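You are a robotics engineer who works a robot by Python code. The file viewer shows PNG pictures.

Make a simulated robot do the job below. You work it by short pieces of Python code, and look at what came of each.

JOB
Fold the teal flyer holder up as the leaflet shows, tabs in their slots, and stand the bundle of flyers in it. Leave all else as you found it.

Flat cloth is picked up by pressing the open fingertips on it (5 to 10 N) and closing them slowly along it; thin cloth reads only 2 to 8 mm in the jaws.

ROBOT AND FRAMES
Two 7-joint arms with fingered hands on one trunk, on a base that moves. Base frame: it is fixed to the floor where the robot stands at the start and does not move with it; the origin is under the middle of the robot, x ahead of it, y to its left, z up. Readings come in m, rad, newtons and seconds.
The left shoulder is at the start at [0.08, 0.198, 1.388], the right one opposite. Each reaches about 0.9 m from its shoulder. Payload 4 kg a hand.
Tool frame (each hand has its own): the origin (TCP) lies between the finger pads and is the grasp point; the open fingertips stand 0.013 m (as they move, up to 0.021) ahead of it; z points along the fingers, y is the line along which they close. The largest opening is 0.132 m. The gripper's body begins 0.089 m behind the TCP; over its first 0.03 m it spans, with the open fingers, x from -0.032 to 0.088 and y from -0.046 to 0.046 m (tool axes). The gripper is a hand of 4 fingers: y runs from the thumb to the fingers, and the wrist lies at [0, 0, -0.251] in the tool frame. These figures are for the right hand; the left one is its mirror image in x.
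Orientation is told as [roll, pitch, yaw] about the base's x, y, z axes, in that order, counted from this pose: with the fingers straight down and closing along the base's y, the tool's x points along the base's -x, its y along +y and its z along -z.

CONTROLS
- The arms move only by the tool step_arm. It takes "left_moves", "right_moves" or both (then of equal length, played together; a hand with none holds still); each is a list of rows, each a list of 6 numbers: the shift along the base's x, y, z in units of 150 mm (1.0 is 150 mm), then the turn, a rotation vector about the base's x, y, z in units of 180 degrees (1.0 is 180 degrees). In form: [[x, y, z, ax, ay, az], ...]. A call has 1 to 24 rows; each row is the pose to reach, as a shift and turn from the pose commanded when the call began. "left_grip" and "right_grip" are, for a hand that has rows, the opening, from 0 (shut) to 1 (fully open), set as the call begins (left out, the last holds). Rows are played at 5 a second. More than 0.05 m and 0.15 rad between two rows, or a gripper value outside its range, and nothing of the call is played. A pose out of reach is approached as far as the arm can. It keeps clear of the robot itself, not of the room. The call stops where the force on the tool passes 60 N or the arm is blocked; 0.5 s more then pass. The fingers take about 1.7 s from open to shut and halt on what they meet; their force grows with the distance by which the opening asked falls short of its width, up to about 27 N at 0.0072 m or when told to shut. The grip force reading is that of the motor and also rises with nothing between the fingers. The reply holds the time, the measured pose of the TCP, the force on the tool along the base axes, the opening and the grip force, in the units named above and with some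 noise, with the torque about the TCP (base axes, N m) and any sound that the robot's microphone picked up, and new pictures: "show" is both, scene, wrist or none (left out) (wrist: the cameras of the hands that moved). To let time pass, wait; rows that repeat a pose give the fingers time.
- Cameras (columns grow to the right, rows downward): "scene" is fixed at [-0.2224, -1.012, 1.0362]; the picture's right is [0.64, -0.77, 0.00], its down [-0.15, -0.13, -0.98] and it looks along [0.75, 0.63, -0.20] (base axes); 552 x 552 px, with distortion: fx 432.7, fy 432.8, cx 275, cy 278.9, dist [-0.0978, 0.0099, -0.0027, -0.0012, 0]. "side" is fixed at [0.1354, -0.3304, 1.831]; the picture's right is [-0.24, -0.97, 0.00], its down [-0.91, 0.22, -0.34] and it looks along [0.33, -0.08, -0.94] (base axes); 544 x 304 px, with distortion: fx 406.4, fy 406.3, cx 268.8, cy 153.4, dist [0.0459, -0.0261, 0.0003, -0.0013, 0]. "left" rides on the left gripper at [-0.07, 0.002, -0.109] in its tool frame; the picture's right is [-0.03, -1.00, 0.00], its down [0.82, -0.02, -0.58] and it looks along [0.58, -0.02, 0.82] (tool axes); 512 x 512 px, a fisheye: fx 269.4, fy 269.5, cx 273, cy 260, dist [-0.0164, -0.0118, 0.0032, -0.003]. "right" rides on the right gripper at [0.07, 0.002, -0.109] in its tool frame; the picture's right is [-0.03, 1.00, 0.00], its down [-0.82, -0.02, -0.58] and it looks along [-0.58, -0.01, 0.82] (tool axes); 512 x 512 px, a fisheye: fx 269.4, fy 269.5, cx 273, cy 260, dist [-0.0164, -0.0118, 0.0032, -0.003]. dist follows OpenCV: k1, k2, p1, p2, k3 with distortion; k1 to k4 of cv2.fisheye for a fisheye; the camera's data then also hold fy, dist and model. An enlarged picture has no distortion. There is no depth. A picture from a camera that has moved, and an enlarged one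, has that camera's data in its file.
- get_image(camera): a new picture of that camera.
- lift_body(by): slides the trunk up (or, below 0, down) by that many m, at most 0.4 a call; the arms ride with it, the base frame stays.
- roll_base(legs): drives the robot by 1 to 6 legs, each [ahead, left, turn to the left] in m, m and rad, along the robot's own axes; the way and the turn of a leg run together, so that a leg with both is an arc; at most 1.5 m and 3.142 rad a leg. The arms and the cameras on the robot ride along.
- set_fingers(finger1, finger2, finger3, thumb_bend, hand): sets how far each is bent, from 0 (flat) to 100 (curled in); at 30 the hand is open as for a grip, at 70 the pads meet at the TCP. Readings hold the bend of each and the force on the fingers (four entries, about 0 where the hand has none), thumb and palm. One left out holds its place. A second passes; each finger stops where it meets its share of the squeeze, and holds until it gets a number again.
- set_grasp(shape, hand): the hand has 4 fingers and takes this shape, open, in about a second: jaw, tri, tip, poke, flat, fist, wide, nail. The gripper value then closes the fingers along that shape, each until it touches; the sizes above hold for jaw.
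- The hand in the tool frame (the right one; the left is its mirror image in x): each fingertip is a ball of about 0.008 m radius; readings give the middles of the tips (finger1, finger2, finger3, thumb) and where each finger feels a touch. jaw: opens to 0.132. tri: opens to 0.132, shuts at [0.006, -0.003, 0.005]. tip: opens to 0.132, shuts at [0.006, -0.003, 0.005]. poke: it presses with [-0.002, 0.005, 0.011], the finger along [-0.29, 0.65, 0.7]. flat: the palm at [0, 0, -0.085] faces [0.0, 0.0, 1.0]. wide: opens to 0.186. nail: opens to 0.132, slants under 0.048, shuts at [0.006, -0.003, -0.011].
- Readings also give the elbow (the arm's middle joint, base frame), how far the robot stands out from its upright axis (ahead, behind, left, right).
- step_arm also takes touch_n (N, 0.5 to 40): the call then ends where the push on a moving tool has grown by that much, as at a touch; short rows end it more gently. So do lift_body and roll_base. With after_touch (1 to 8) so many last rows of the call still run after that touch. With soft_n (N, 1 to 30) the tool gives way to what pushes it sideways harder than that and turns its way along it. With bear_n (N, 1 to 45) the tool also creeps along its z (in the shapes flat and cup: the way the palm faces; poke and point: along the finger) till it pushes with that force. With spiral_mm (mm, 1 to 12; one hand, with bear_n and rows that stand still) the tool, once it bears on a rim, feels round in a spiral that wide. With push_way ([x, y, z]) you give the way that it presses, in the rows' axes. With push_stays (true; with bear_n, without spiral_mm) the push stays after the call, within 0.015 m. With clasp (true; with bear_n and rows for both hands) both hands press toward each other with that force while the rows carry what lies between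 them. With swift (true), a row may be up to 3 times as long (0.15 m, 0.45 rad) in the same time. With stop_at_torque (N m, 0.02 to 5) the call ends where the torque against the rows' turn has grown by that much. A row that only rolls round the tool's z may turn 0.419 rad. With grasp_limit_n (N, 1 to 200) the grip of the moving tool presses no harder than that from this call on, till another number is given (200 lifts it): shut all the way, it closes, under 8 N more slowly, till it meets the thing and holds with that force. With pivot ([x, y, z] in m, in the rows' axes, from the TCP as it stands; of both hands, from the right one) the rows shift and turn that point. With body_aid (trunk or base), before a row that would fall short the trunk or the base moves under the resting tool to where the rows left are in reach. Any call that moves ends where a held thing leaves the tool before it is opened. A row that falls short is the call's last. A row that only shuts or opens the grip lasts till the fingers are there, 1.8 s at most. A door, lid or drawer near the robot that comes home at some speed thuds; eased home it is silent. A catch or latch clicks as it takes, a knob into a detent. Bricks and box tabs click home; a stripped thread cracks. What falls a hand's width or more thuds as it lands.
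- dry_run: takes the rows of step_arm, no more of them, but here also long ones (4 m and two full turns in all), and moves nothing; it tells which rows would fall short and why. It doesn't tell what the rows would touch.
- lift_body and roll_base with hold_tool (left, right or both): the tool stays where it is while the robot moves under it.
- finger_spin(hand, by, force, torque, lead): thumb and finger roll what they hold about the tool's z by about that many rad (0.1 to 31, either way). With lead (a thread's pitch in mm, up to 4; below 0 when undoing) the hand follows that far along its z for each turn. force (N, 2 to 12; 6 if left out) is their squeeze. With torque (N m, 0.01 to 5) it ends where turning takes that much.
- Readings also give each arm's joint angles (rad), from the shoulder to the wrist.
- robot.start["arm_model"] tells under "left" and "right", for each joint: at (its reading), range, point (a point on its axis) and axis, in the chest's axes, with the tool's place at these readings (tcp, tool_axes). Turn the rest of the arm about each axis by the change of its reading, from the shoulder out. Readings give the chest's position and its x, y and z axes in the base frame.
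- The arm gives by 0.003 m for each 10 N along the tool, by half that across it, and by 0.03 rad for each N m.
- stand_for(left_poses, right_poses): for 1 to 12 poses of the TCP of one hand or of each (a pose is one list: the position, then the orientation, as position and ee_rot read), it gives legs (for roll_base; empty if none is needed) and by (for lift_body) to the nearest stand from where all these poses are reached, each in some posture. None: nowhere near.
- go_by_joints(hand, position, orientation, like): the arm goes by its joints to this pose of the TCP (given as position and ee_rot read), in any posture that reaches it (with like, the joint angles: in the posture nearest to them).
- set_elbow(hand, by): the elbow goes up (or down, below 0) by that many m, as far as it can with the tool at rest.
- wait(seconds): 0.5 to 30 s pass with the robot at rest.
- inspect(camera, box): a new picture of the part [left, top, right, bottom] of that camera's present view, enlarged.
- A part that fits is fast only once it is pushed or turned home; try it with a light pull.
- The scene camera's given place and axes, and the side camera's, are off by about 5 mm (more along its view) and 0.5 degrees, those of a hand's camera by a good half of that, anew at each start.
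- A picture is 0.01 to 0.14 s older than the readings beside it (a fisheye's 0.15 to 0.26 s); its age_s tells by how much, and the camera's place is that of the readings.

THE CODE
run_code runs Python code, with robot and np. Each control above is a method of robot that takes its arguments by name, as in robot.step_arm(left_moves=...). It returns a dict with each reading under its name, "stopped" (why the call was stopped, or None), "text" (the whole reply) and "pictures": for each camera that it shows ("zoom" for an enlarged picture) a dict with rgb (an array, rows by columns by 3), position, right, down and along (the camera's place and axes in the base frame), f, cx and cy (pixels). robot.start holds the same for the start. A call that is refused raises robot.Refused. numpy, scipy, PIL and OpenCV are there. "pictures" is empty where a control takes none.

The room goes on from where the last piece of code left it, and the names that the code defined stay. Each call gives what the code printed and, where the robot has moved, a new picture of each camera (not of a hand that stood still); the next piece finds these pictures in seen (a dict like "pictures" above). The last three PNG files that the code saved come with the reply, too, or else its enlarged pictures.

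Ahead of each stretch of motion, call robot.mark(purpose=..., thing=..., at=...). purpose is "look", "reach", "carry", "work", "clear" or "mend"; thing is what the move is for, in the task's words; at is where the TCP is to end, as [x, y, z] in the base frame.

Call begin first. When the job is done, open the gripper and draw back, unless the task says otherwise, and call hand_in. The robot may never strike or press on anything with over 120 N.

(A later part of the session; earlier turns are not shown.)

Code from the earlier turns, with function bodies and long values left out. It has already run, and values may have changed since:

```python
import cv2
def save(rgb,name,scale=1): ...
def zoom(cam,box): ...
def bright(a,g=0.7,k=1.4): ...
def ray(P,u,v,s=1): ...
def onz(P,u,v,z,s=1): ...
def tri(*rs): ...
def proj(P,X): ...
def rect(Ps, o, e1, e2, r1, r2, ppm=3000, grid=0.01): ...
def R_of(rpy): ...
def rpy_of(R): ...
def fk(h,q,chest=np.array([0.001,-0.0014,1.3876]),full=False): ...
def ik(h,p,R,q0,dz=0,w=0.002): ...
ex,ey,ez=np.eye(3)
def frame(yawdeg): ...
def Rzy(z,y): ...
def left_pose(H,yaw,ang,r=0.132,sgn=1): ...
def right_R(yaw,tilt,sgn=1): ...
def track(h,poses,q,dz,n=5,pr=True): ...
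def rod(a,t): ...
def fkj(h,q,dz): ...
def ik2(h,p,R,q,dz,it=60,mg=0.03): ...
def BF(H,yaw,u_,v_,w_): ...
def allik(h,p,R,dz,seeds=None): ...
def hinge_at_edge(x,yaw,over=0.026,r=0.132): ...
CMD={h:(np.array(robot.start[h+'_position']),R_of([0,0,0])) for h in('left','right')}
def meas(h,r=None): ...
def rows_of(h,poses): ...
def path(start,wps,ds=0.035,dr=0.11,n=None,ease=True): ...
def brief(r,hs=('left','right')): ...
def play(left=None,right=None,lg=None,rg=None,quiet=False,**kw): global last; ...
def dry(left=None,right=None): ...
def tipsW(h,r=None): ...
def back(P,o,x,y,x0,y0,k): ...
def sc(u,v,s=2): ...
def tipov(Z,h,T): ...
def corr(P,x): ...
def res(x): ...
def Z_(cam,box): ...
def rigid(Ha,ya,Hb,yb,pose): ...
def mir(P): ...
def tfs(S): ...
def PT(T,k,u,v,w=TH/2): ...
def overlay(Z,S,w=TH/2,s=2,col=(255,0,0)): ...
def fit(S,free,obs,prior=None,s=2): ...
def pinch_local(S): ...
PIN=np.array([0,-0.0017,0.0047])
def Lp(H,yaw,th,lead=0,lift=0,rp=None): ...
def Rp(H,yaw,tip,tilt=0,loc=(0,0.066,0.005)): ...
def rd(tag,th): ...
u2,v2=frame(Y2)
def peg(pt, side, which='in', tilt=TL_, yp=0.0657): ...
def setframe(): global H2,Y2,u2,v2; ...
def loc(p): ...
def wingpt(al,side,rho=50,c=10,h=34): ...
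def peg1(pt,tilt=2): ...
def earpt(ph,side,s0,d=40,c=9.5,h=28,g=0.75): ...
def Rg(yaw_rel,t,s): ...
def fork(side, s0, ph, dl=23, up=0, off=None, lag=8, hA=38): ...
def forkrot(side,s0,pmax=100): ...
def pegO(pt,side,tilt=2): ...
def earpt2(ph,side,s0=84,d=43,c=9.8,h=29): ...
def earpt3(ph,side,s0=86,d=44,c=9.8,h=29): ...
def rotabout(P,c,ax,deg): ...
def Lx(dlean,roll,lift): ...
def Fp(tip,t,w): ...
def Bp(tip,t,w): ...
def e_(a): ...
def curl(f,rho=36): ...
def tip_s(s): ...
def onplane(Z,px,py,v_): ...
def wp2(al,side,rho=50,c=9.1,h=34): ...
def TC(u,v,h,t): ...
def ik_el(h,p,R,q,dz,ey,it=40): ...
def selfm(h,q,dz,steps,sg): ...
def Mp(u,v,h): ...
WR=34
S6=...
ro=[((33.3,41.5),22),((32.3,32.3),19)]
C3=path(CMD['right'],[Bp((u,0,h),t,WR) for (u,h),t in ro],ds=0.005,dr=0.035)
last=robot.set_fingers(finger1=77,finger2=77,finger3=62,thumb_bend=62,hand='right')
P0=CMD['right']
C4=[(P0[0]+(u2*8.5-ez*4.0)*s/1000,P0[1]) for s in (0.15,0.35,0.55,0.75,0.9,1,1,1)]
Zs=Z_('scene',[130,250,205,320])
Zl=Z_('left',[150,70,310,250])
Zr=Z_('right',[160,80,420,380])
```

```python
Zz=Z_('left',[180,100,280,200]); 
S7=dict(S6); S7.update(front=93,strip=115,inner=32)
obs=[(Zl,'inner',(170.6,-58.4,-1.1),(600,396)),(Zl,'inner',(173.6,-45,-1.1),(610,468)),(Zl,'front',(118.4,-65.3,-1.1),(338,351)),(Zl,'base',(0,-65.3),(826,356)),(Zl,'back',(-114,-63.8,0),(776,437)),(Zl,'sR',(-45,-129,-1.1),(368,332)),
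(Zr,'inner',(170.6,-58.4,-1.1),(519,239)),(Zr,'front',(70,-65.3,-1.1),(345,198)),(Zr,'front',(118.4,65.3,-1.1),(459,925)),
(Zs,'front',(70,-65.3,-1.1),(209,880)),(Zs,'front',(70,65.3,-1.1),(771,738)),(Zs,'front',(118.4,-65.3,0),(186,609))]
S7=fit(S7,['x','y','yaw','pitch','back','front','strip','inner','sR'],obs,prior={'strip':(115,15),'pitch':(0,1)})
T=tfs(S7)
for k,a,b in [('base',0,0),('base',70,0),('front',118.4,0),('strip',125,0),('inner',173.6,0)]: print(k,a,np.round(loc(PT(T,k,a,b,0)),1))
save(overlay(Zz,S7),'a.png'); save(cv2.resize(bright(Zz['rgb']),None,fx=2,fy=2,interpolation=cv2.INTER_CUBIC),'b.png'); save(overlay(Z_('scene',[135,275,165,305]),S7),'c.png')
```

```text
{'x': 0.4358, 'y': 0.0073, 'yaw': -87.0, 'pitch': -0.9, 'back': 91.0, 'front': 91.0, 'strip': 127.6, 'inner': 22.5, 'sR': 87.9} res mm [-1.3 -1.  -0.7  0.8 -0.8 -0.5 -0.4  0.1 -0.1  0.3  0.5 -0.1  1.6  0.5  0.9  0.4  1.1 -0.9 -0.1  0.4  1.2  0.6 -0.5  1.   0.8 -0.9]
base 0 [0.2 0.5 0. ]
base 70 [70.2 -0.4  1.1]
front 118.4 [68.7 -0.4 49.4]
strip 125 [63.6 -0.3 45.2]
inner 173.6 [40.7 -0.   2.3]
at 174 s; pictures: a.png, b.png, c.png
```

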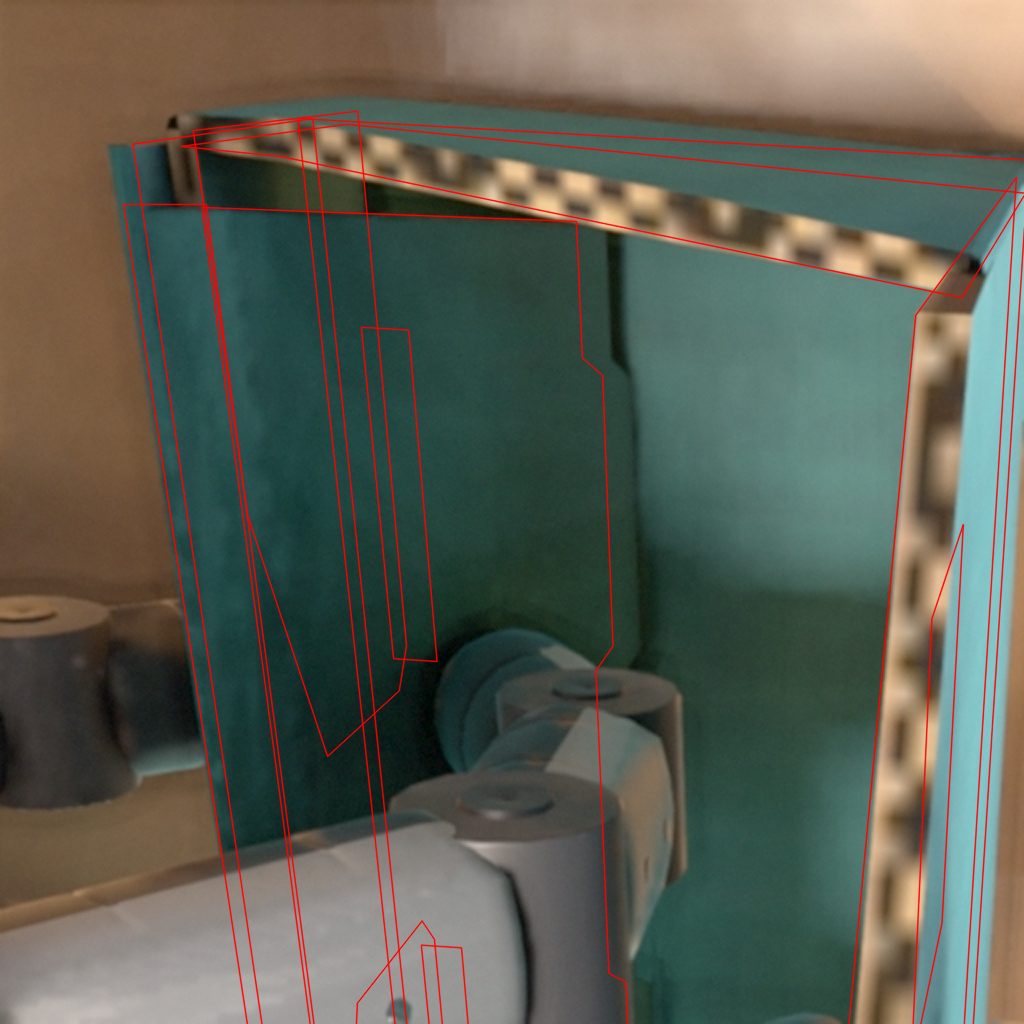

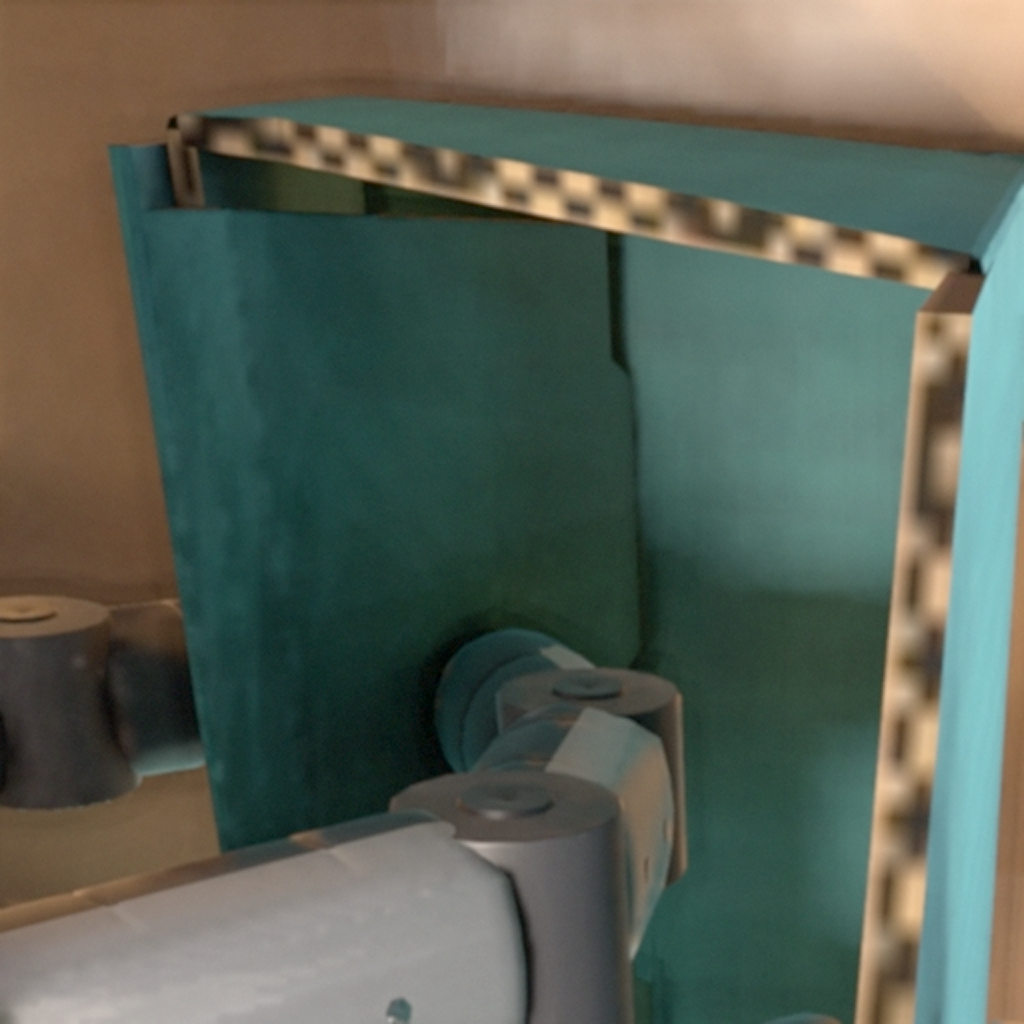

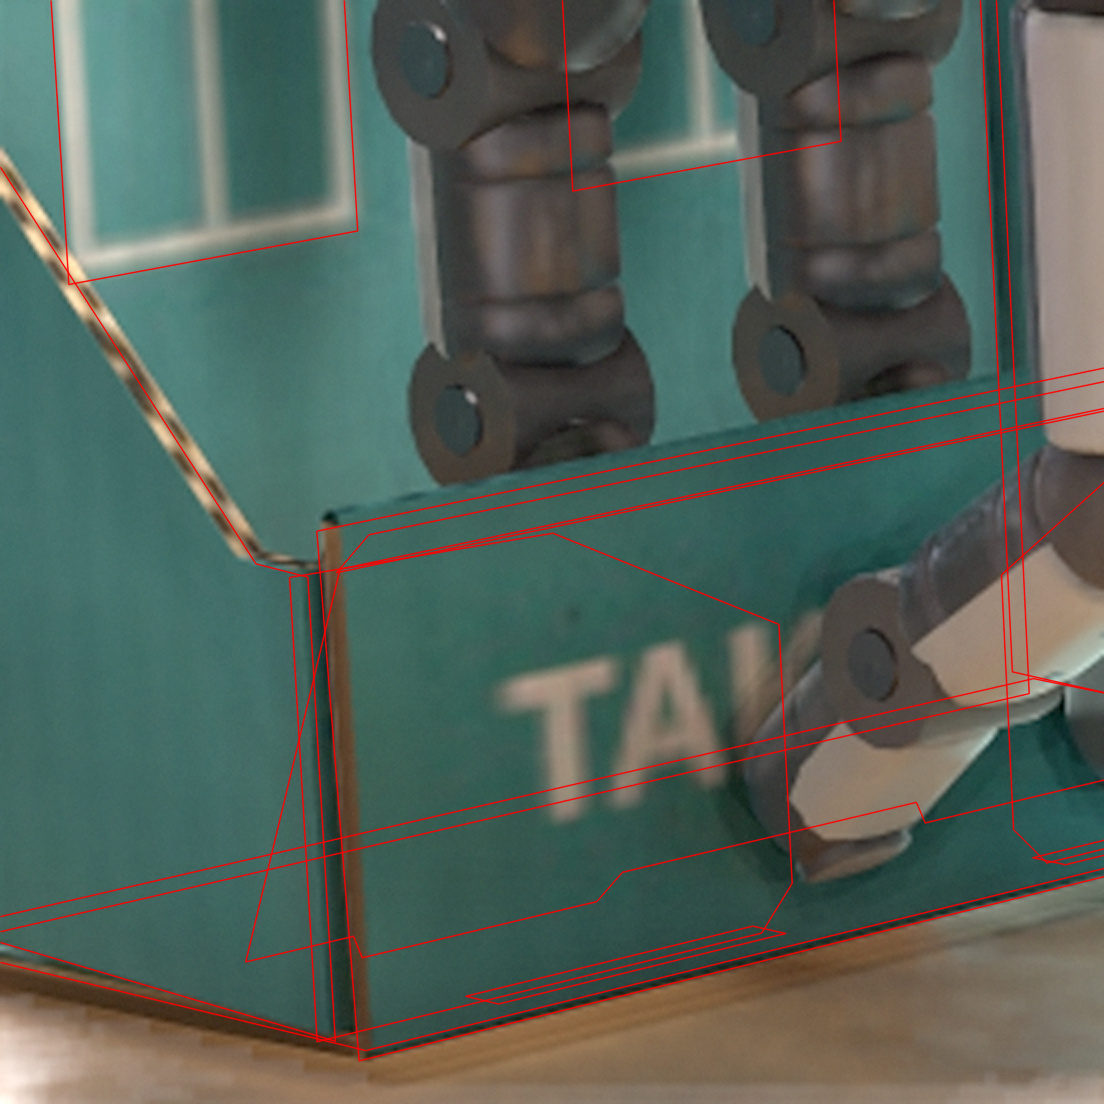

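```python
S=dict(S7); S.update(x=0.4356,y=0.0072,yaw=-86.5,pitch=0); setframe()
CMD['left']=meas('left'); CMD['right']=meas('right')
Lm=CMD['left']; pin=Lm[0]+Lm[1]@PIN; print(np.round(loc(pin),1))
n=7
L5=path(Lm,[rotabout(Lm,pin,v2,-14)],n=5); L5+=[L5[-1]]*(n-5)
R8=path(CMD['right'],[Fp((79.5,0,15),17,31),Fp((79,0,11.3),10,31)],n=n)
dry(L5,R8)
robot.mark(purpose='work',thing='tabs of the teal flyer holder',at=[float(x) for x in R8[-1][0]])
play(left=L5,right=R8,rg=31/132); print(last['right_bend'],last['right_fingertips'])
print([np.round(loc(t),1) for t in tipsW('right')])
S7=dict(S); S7.update(strip=124,inner=18)
Zs=Z_('scene',[110,215,215,320]); Zl=Z_('left',[130,70,330,270]); Zr=Z_('right',[160,80,420,380])
save(overlay(Zs,S7),'a.png'); save(overlay(Zl,S7),'b.png'); save(overlay(Zr,S7),'c.png')
```

```text
[ -1.2  -2.4 123.7]
every row is in reach
left fingertips at the last pose, as now bent (base frame): [[0.415, 0.002, 0.864], [0.451, 0.004, 0.865], [0.45, 0.015, 0.861], [0.414, 0.014, 0.86]]
right fingertips at the last pose, as now bent (base frame): [[0.42, -0.036, 0.76], [0.456, -0.034, 0.759], [0.457, -0.064, 0.755], [0.422, -0.066, 0.754]]
t 176.1 stopped: None
  left [0.4319 0.0099 0.8693] rot [ 0.319  0.003 -3.068] F [-0.6, 1.1, 6.4] T [0.21, 0.04, -0.01] w 0.0005 ff [27.8, 27.0, 26.7, 0.0, 28.7, 0.0] q [-0.31 -0.48  1.22  1.15  1.06 -2.18 -0.35]
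  right [ 0.4397 -0.0518  0.7615] rot [ 0.17  -0.004  0.064] F [-0.1, 1.9, 2.8] T [0.06, 0.0, 0.0] w 0.032 ff [1.4, 1.5, 0.0, 0.0, 0.0, 0.0] q [-0.28 -0.32  0.88  1.11  0.83 -1.99 -0.69]
  > left_touch: [[-0.0182, 0.0013, 0.0047], [0.0181, 0.0008, 0.0037], [0.0185, -0.0031, 0.0069], [-0.0187, -0.0035, 0.0049]]
  > right_touch: [[0.0181, 0.0164, 0.0061], [-0.0188, 0.017, 0.0057], -, -]
  > left joints allow a turn about the tool's z of: [2.967, -3.491]
  > right joints allow a turn about the tool's z of: [3.84, -2.443]
  > stops so far: 2
[62.0, 61.0, 64.0, 61.0] [[0.0184, 0.0229, 0.0028], [-0.0173, 0.023, 0.0043], [-0.0181, -0.0186, 0.0038], [0.0183, -0.0194, 0.0027]]
[array([ 36.2, -18. ,  20.4]), array([35.7, 17.7, 19.1]), array([76.8, 18.7, 12.6]), array([ 77.9, -17.7,  13.4])]
at 176 s; pictures: scene, right, left, side, a.png, b.png, c.png
```

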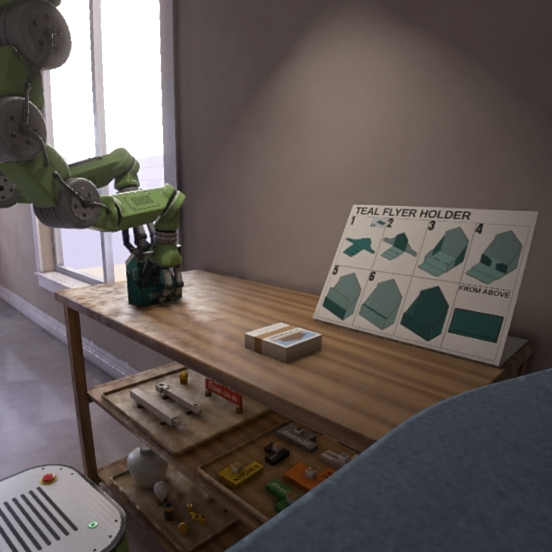

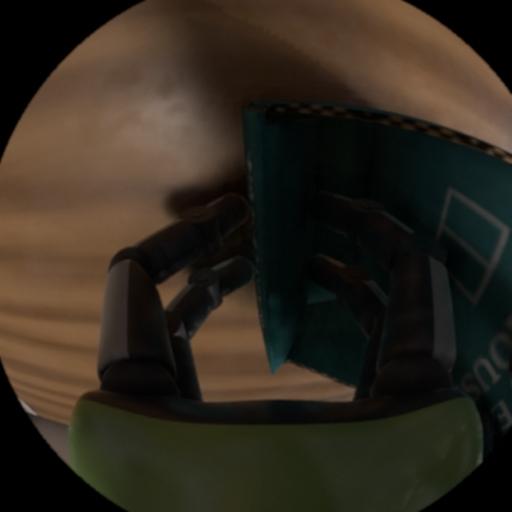

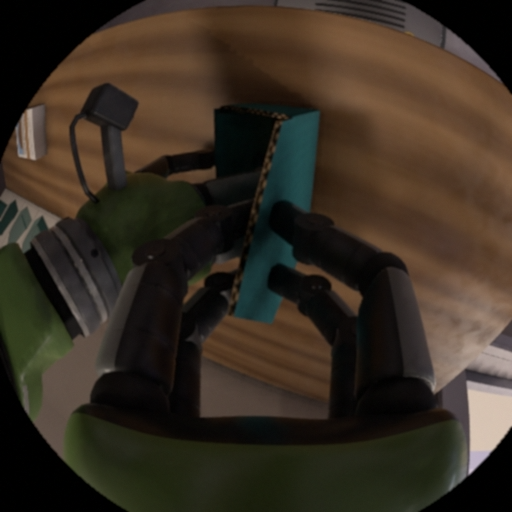

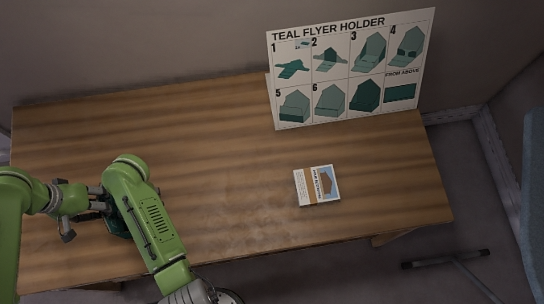

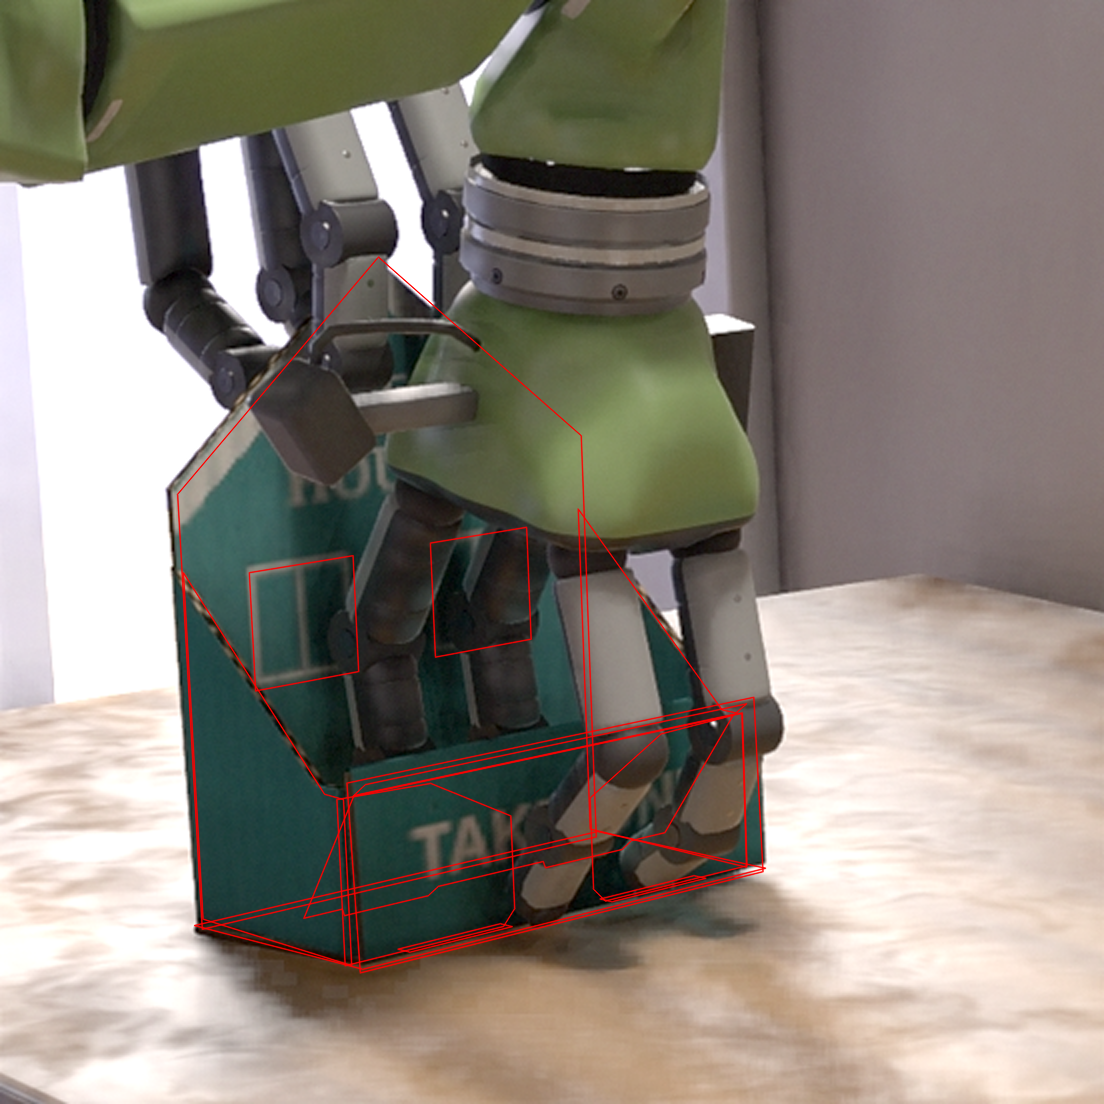

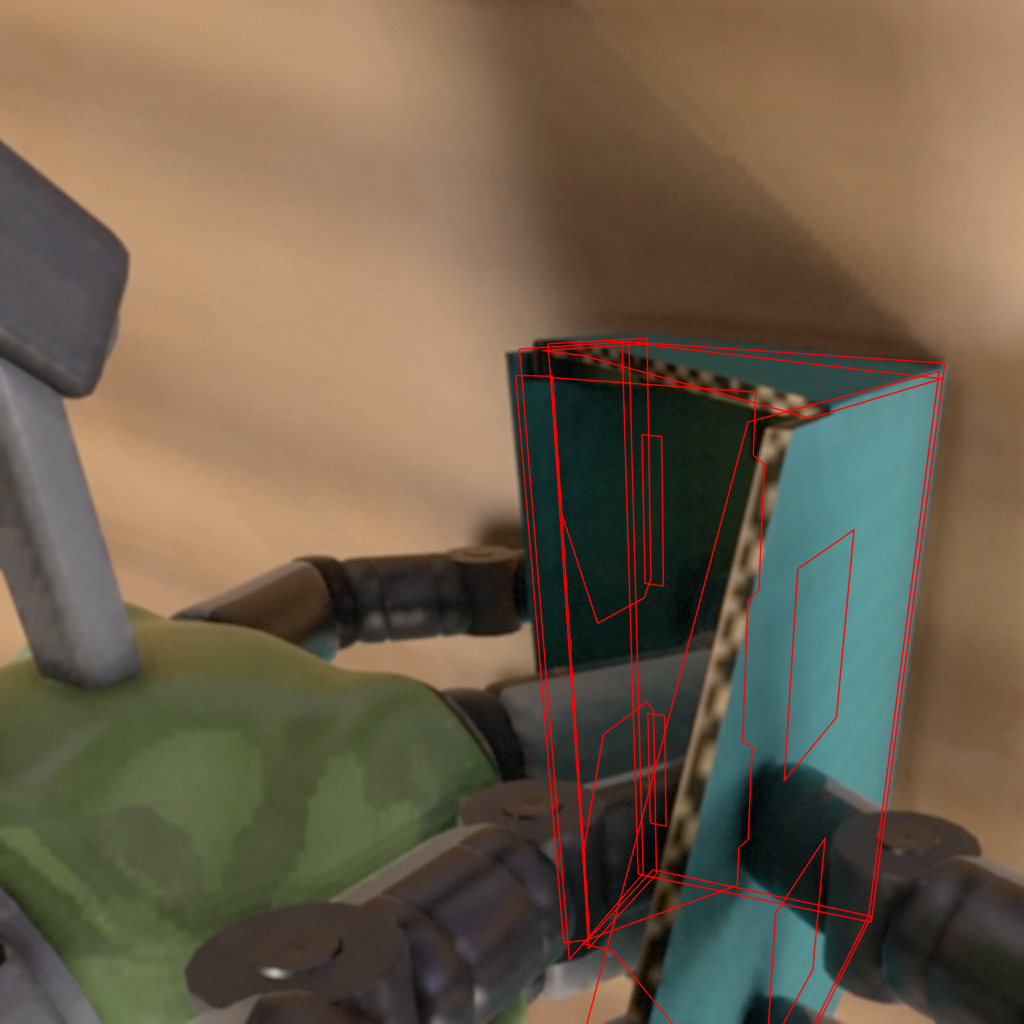

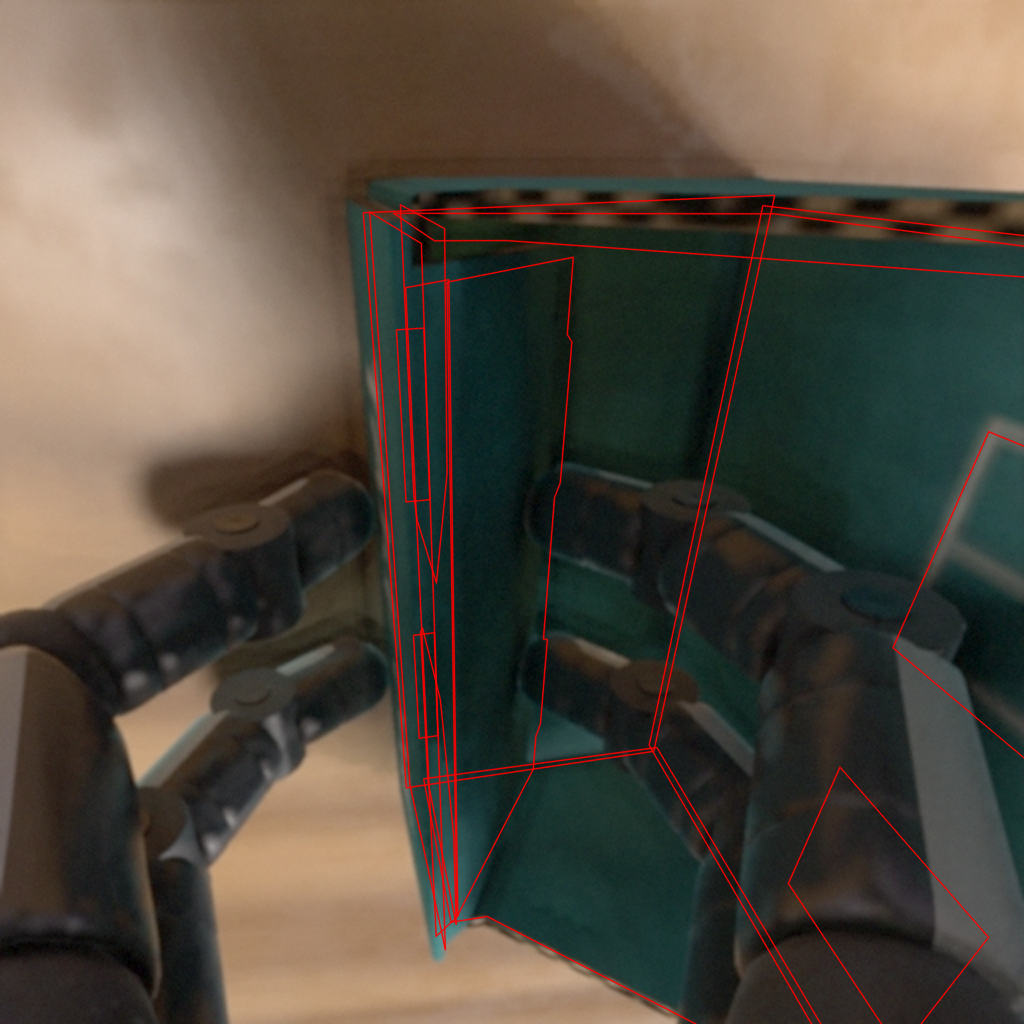

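```python
P0=CMD['right']
C5=[(P0[0]+(u2*2.0)*s/1000,P0[1]) for s in (0.2,0.5,0.8,1,1,1,1)]
robot.mark(purpose='work',thing='tabs of the teal flyer holder',at=[float(x) for x in C5[-1][0]])
play(right=C5,rg=0.0,grasp_limit_n=200); brief(last,['left']); print(last['right_bend'],last['right_fingertips'])
print([np.round(loc(t),1) for t in tipsW('right')])
Zs=Z_('scene',[130,250,205,320]); Zl=Z_('left',[200,110,320,230]); Zr=Z_('right',[200,110,380,330])
save(overlay(Zs,S7),'a.png'); save(overlay(Zl,S7),'b.png'); save(overlay(Zr,S7),'c.png')
```

```text
OFF right [ 0.0006 -0.0028 -0.0036]
t 177.8 stopped: None
  right [ 0.4398 -0.0542  0.7588] rot [ 0.169 -0.003  0.063] F [0.7, -0.8, 0.2] T [0.04, 0.01, 0.01] w 0.0233 ff [21.0, 20.8, 21.9, 0.1, 21.8, 0.0] q [-0.27 -0.32  0.87  1.11  0.82 -1.99 -0.69]
  > left_touch: [[-0.0179, 0.0007, 0.0044], [0.0177, 0.0013, 0.0044], [0.0177, -0.0032, 0.0059], [-0.0178, -0.0033, 0.0045]]
  > right_touch: [[0.0181, 0.0158, 0.0057], [-0.0182, 0.0166, 0.0051], [-0.0184, -0.009, 0.0051], [0.0183, -0.0093, 0.0036]]
  > right joints allow a turn about the tool's z of: [3.84, -2.443]
  > stops so far: 2
t 177.8 stopped: None
  left [0.432  0.0104 0.8694] rot [ 0.32   0.004 -3.068] F [-2.3, 2.9, 7.2] T [0.19, 0.07, -0.01] w 0.0005 ff [27.2, 25.6, 26.6, 0.0, 29.0, 0.1] q [-0.31 -0.49  1.22  1.15  1.06 -2.18 -0.35]
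  > left_touch: [[-0.0179, 0.0007, 0.0044], [0.0177, 0.0013, 0.0044], [0.0177, -0.0032, 0.0059], [-0.0178, -0.0033, 0.0045]]
  > right_touch: [[0.0181, 0.0158, 0.0057], [-0.0182, 0.0166, 0.0051], [-0.0184, -0.009, 0.0051], [0.0183, -0.0093, 0.0036]]
  > right joints allow a turn about the tool's z of: [3.84, -2.443]
  > stops so far: 2
[63.0, 63.0, 67.0, 65.0] [[0.0177, 0.0199, 0.003], [-0.0185, 0.0208, 0.0043], [-0.0177, -0.0139, 0.0045], [0.0177, -0.0144, 0.0039]]
[array([ 41.5, -17.3,  17. ]), array([40.3, 18.9, 16. ]), array([74.5, 18.2, 10. ]), array([ 75.1, -17.2,  10.4])]
at 178 s; pictures: scene, right, side, a.png, b.png, c.png
```

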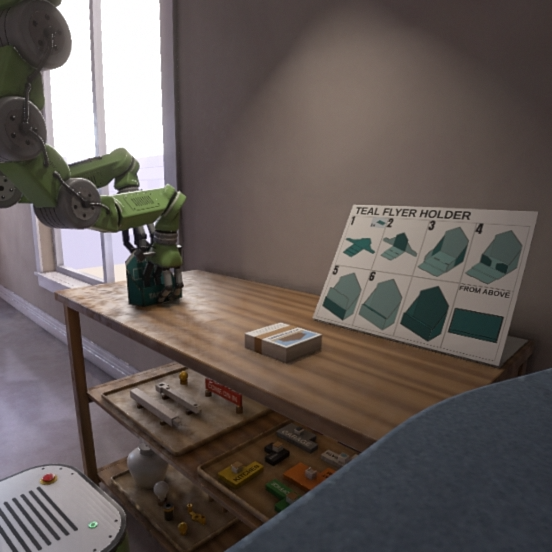

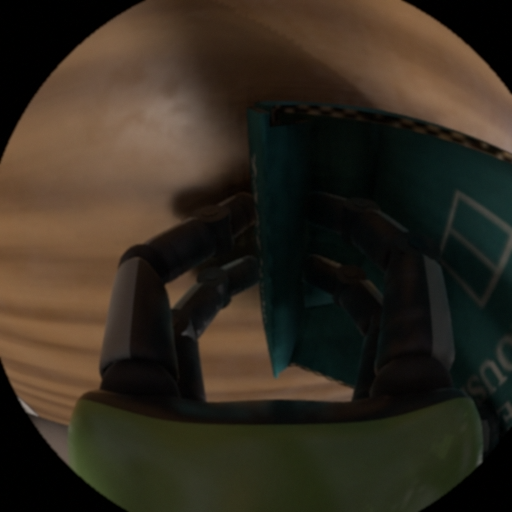

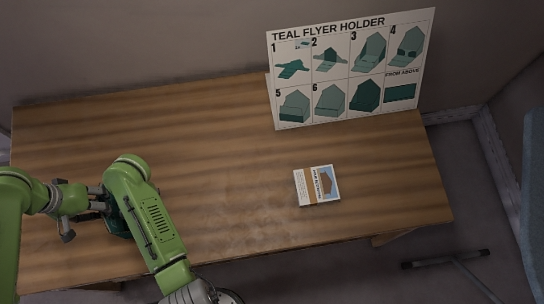

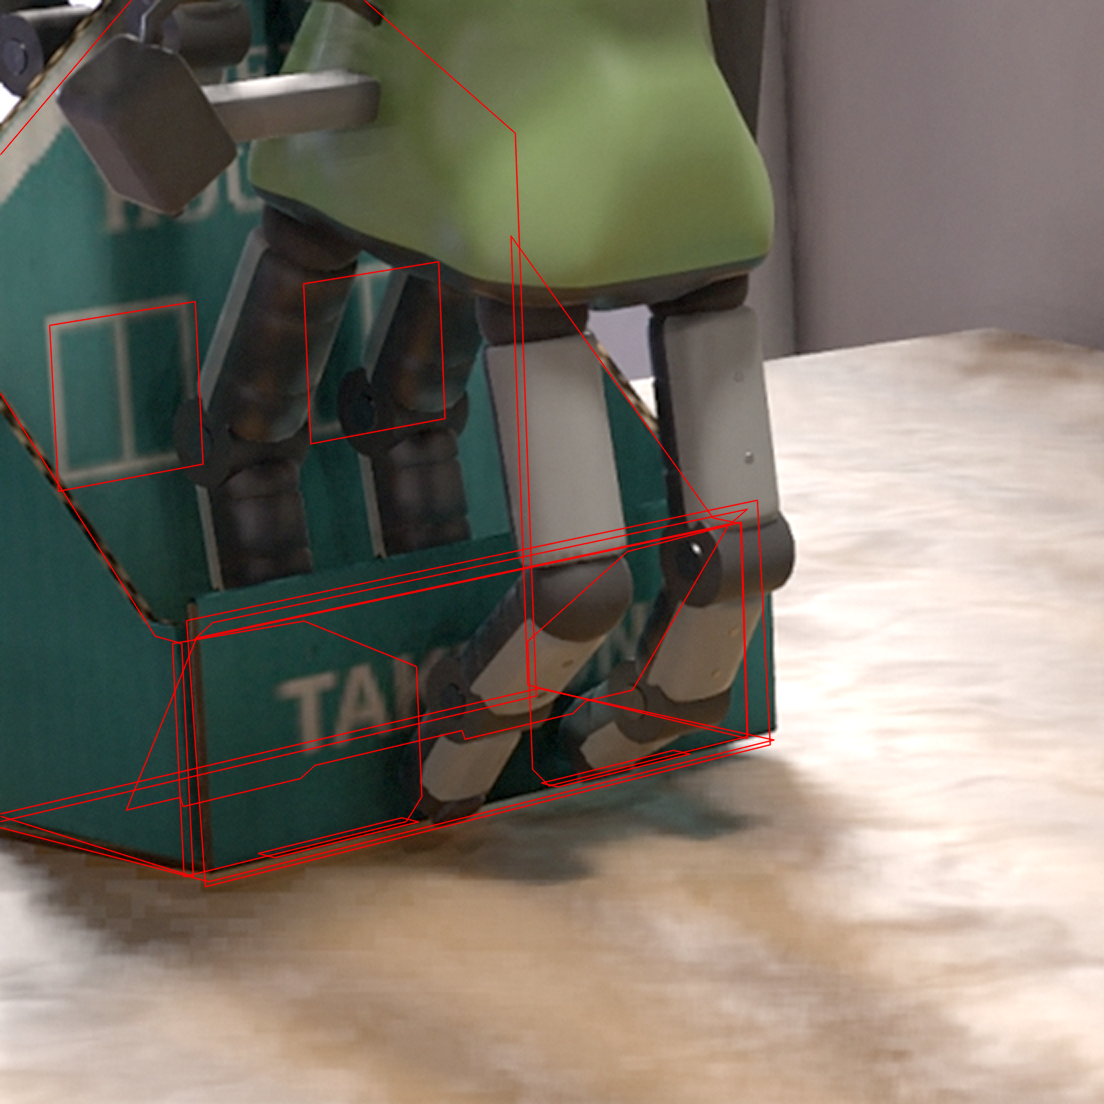

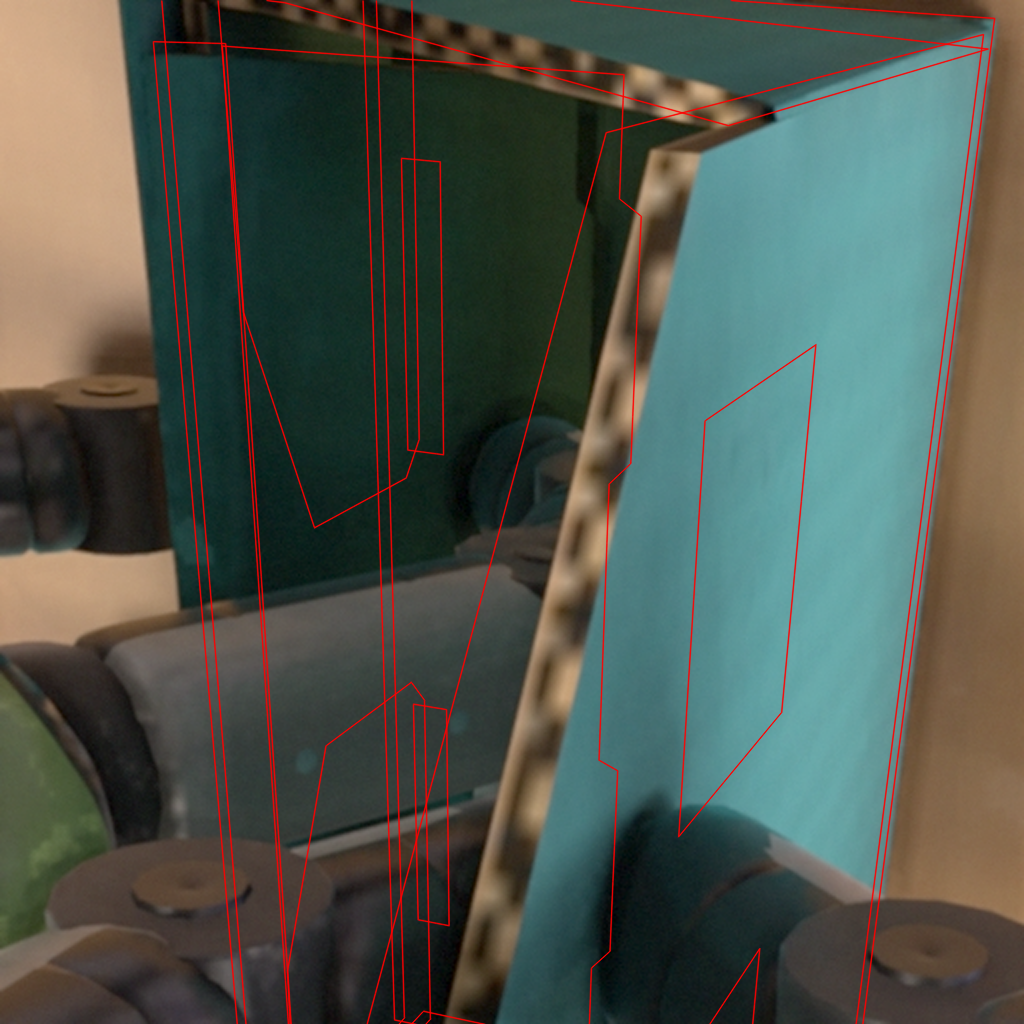

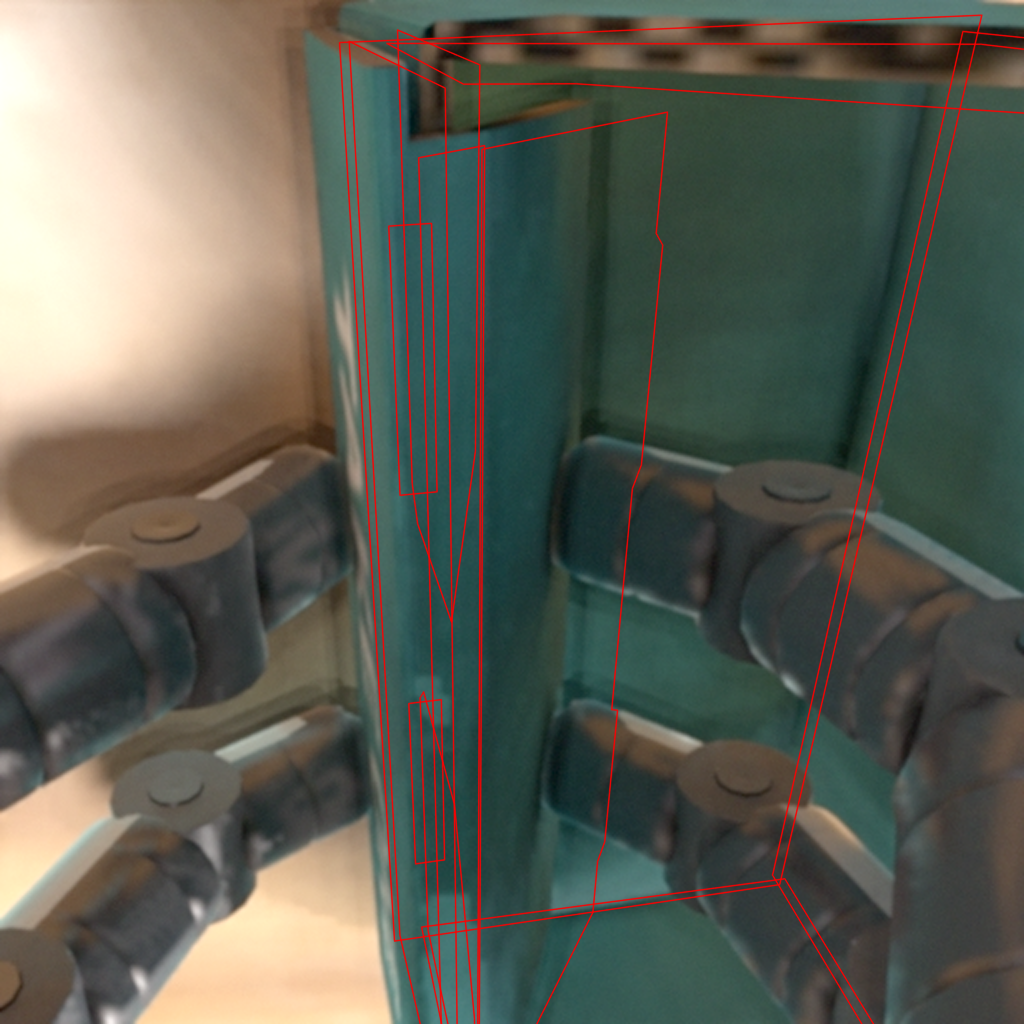

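```python
L6=CMD['left']; 
Lr=[(L6[0]-u2*d/1000-ez*d*d/2/123.7/1000,L6[1]) for d in (3,6,9,12,15,18)]
robot.mark(purpose='work',thing='tabs of the teal flyer holder',at=[float(x) for x in Lr[-1][0]])
play(left=Lr,touch_n=15); brief(last,['right']); print(last['right_bend'],last['right_fingertips'])
print([np.round(loc(t),1) for t in tipsW('right')],np.round(loc(meas('left')[0]+meas('left')[1]@PIN),1))
Zs=Z_('scene',[130,250,205,320]); Zl=Z_('left',[170,90,320,240]); Zr=Z_('right',[200,110,380,330])
save(overlay(Zs,S7),'a.png'); save(cv2.resize(bright(Zl['rgb']),None,fx=2,fy=2,interpolation=cv2.INTER_CUBIC),'b.png'); save(cv2.resize(bright(Zr['rgb']),None,fx=2,fy=2,interpolation=cv2.INTER_CUBIC),'c.png')
```

```text
t 179.5 stopped: None
  left [0.431  0.0231 0.8687] rot [ 0.33   0.007 -3.064] F [4.2, -5.6, 5.3] T [-0.05, 0.01, 0.0] w 0.0005 ff [28.8, 26.0, 23.8, 0.0, 24.4, 0.0] q [-0.26 -0.51  1.23  1.17  1.08 -2.19 -0.39]
  > left_touch: [[-0.0181, 0.001, 0.0034], [0.0176, 0.0013, 0.0039], [0.0178, -0.0024, 0.0052], [-0.0179, -0.0021, 0.0052]]
  > right_touch: [[0.018, 0.0174, 0.0047], [-0.0178, 0.0171, 0.0048], [-0.0178, -0.0077, 0.0042], [0.0183, -0.0076, 0.004]]
  > left joints allow a turn about the tool's z of: [2.967, -3.491]
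  > stops so far: 2
t 179.5 stopped: None
  right [ 0.4397 -0.0528  0.7665] rot [ 0.17  -0.004  0.066] F [-3.0, 2.0, 11.3] T [-0.09, 0.09, 0.09] w 0.0229 ff [24.9, 24.8, 23.1, 0.0, 24.7, 0.1] q [-0.28 -0.32  0.88  1.11  0.83 -2.   -0.68]
  > left_touch: [[-0.0181, 0.001, 0.0034], [0.0176, 0.0013, 0.0039], [0.0178, -0.0024, 0.0052], [-0.0179, -0.0021, 0.0052]]
  > right_touch: [[0.018, 0.0174, 0.0047], [-0.0178, 0.0171, 0.0048], [-0.0178, -0.0077, 0.0042], [0.0183, -0.0076, 0.004]]
  > left joints allow a turn about the tool's z of: [2.967, -3.491]
  > stops so far: 2
[62.0, 62.0, 69.0, 65.0] [[0.0178, 0.0217, 0.0037], [-0.0181, 0.0217, 0.0039], [-0.0176, -0.012, 0.0028], [0.0185, -0.0118, 0.0027]]
[array([ 38.2, -17.5,  24.4]), array([38. , 18.4, 24.3]), array([71.4, 18.1, 19.7]), array([ 71.4, -18. ,  19.7])] [-16.2  -3.6 121.6]
at 180 s; pictures: scene, right, left, side, a.png, b.png, c.png
```

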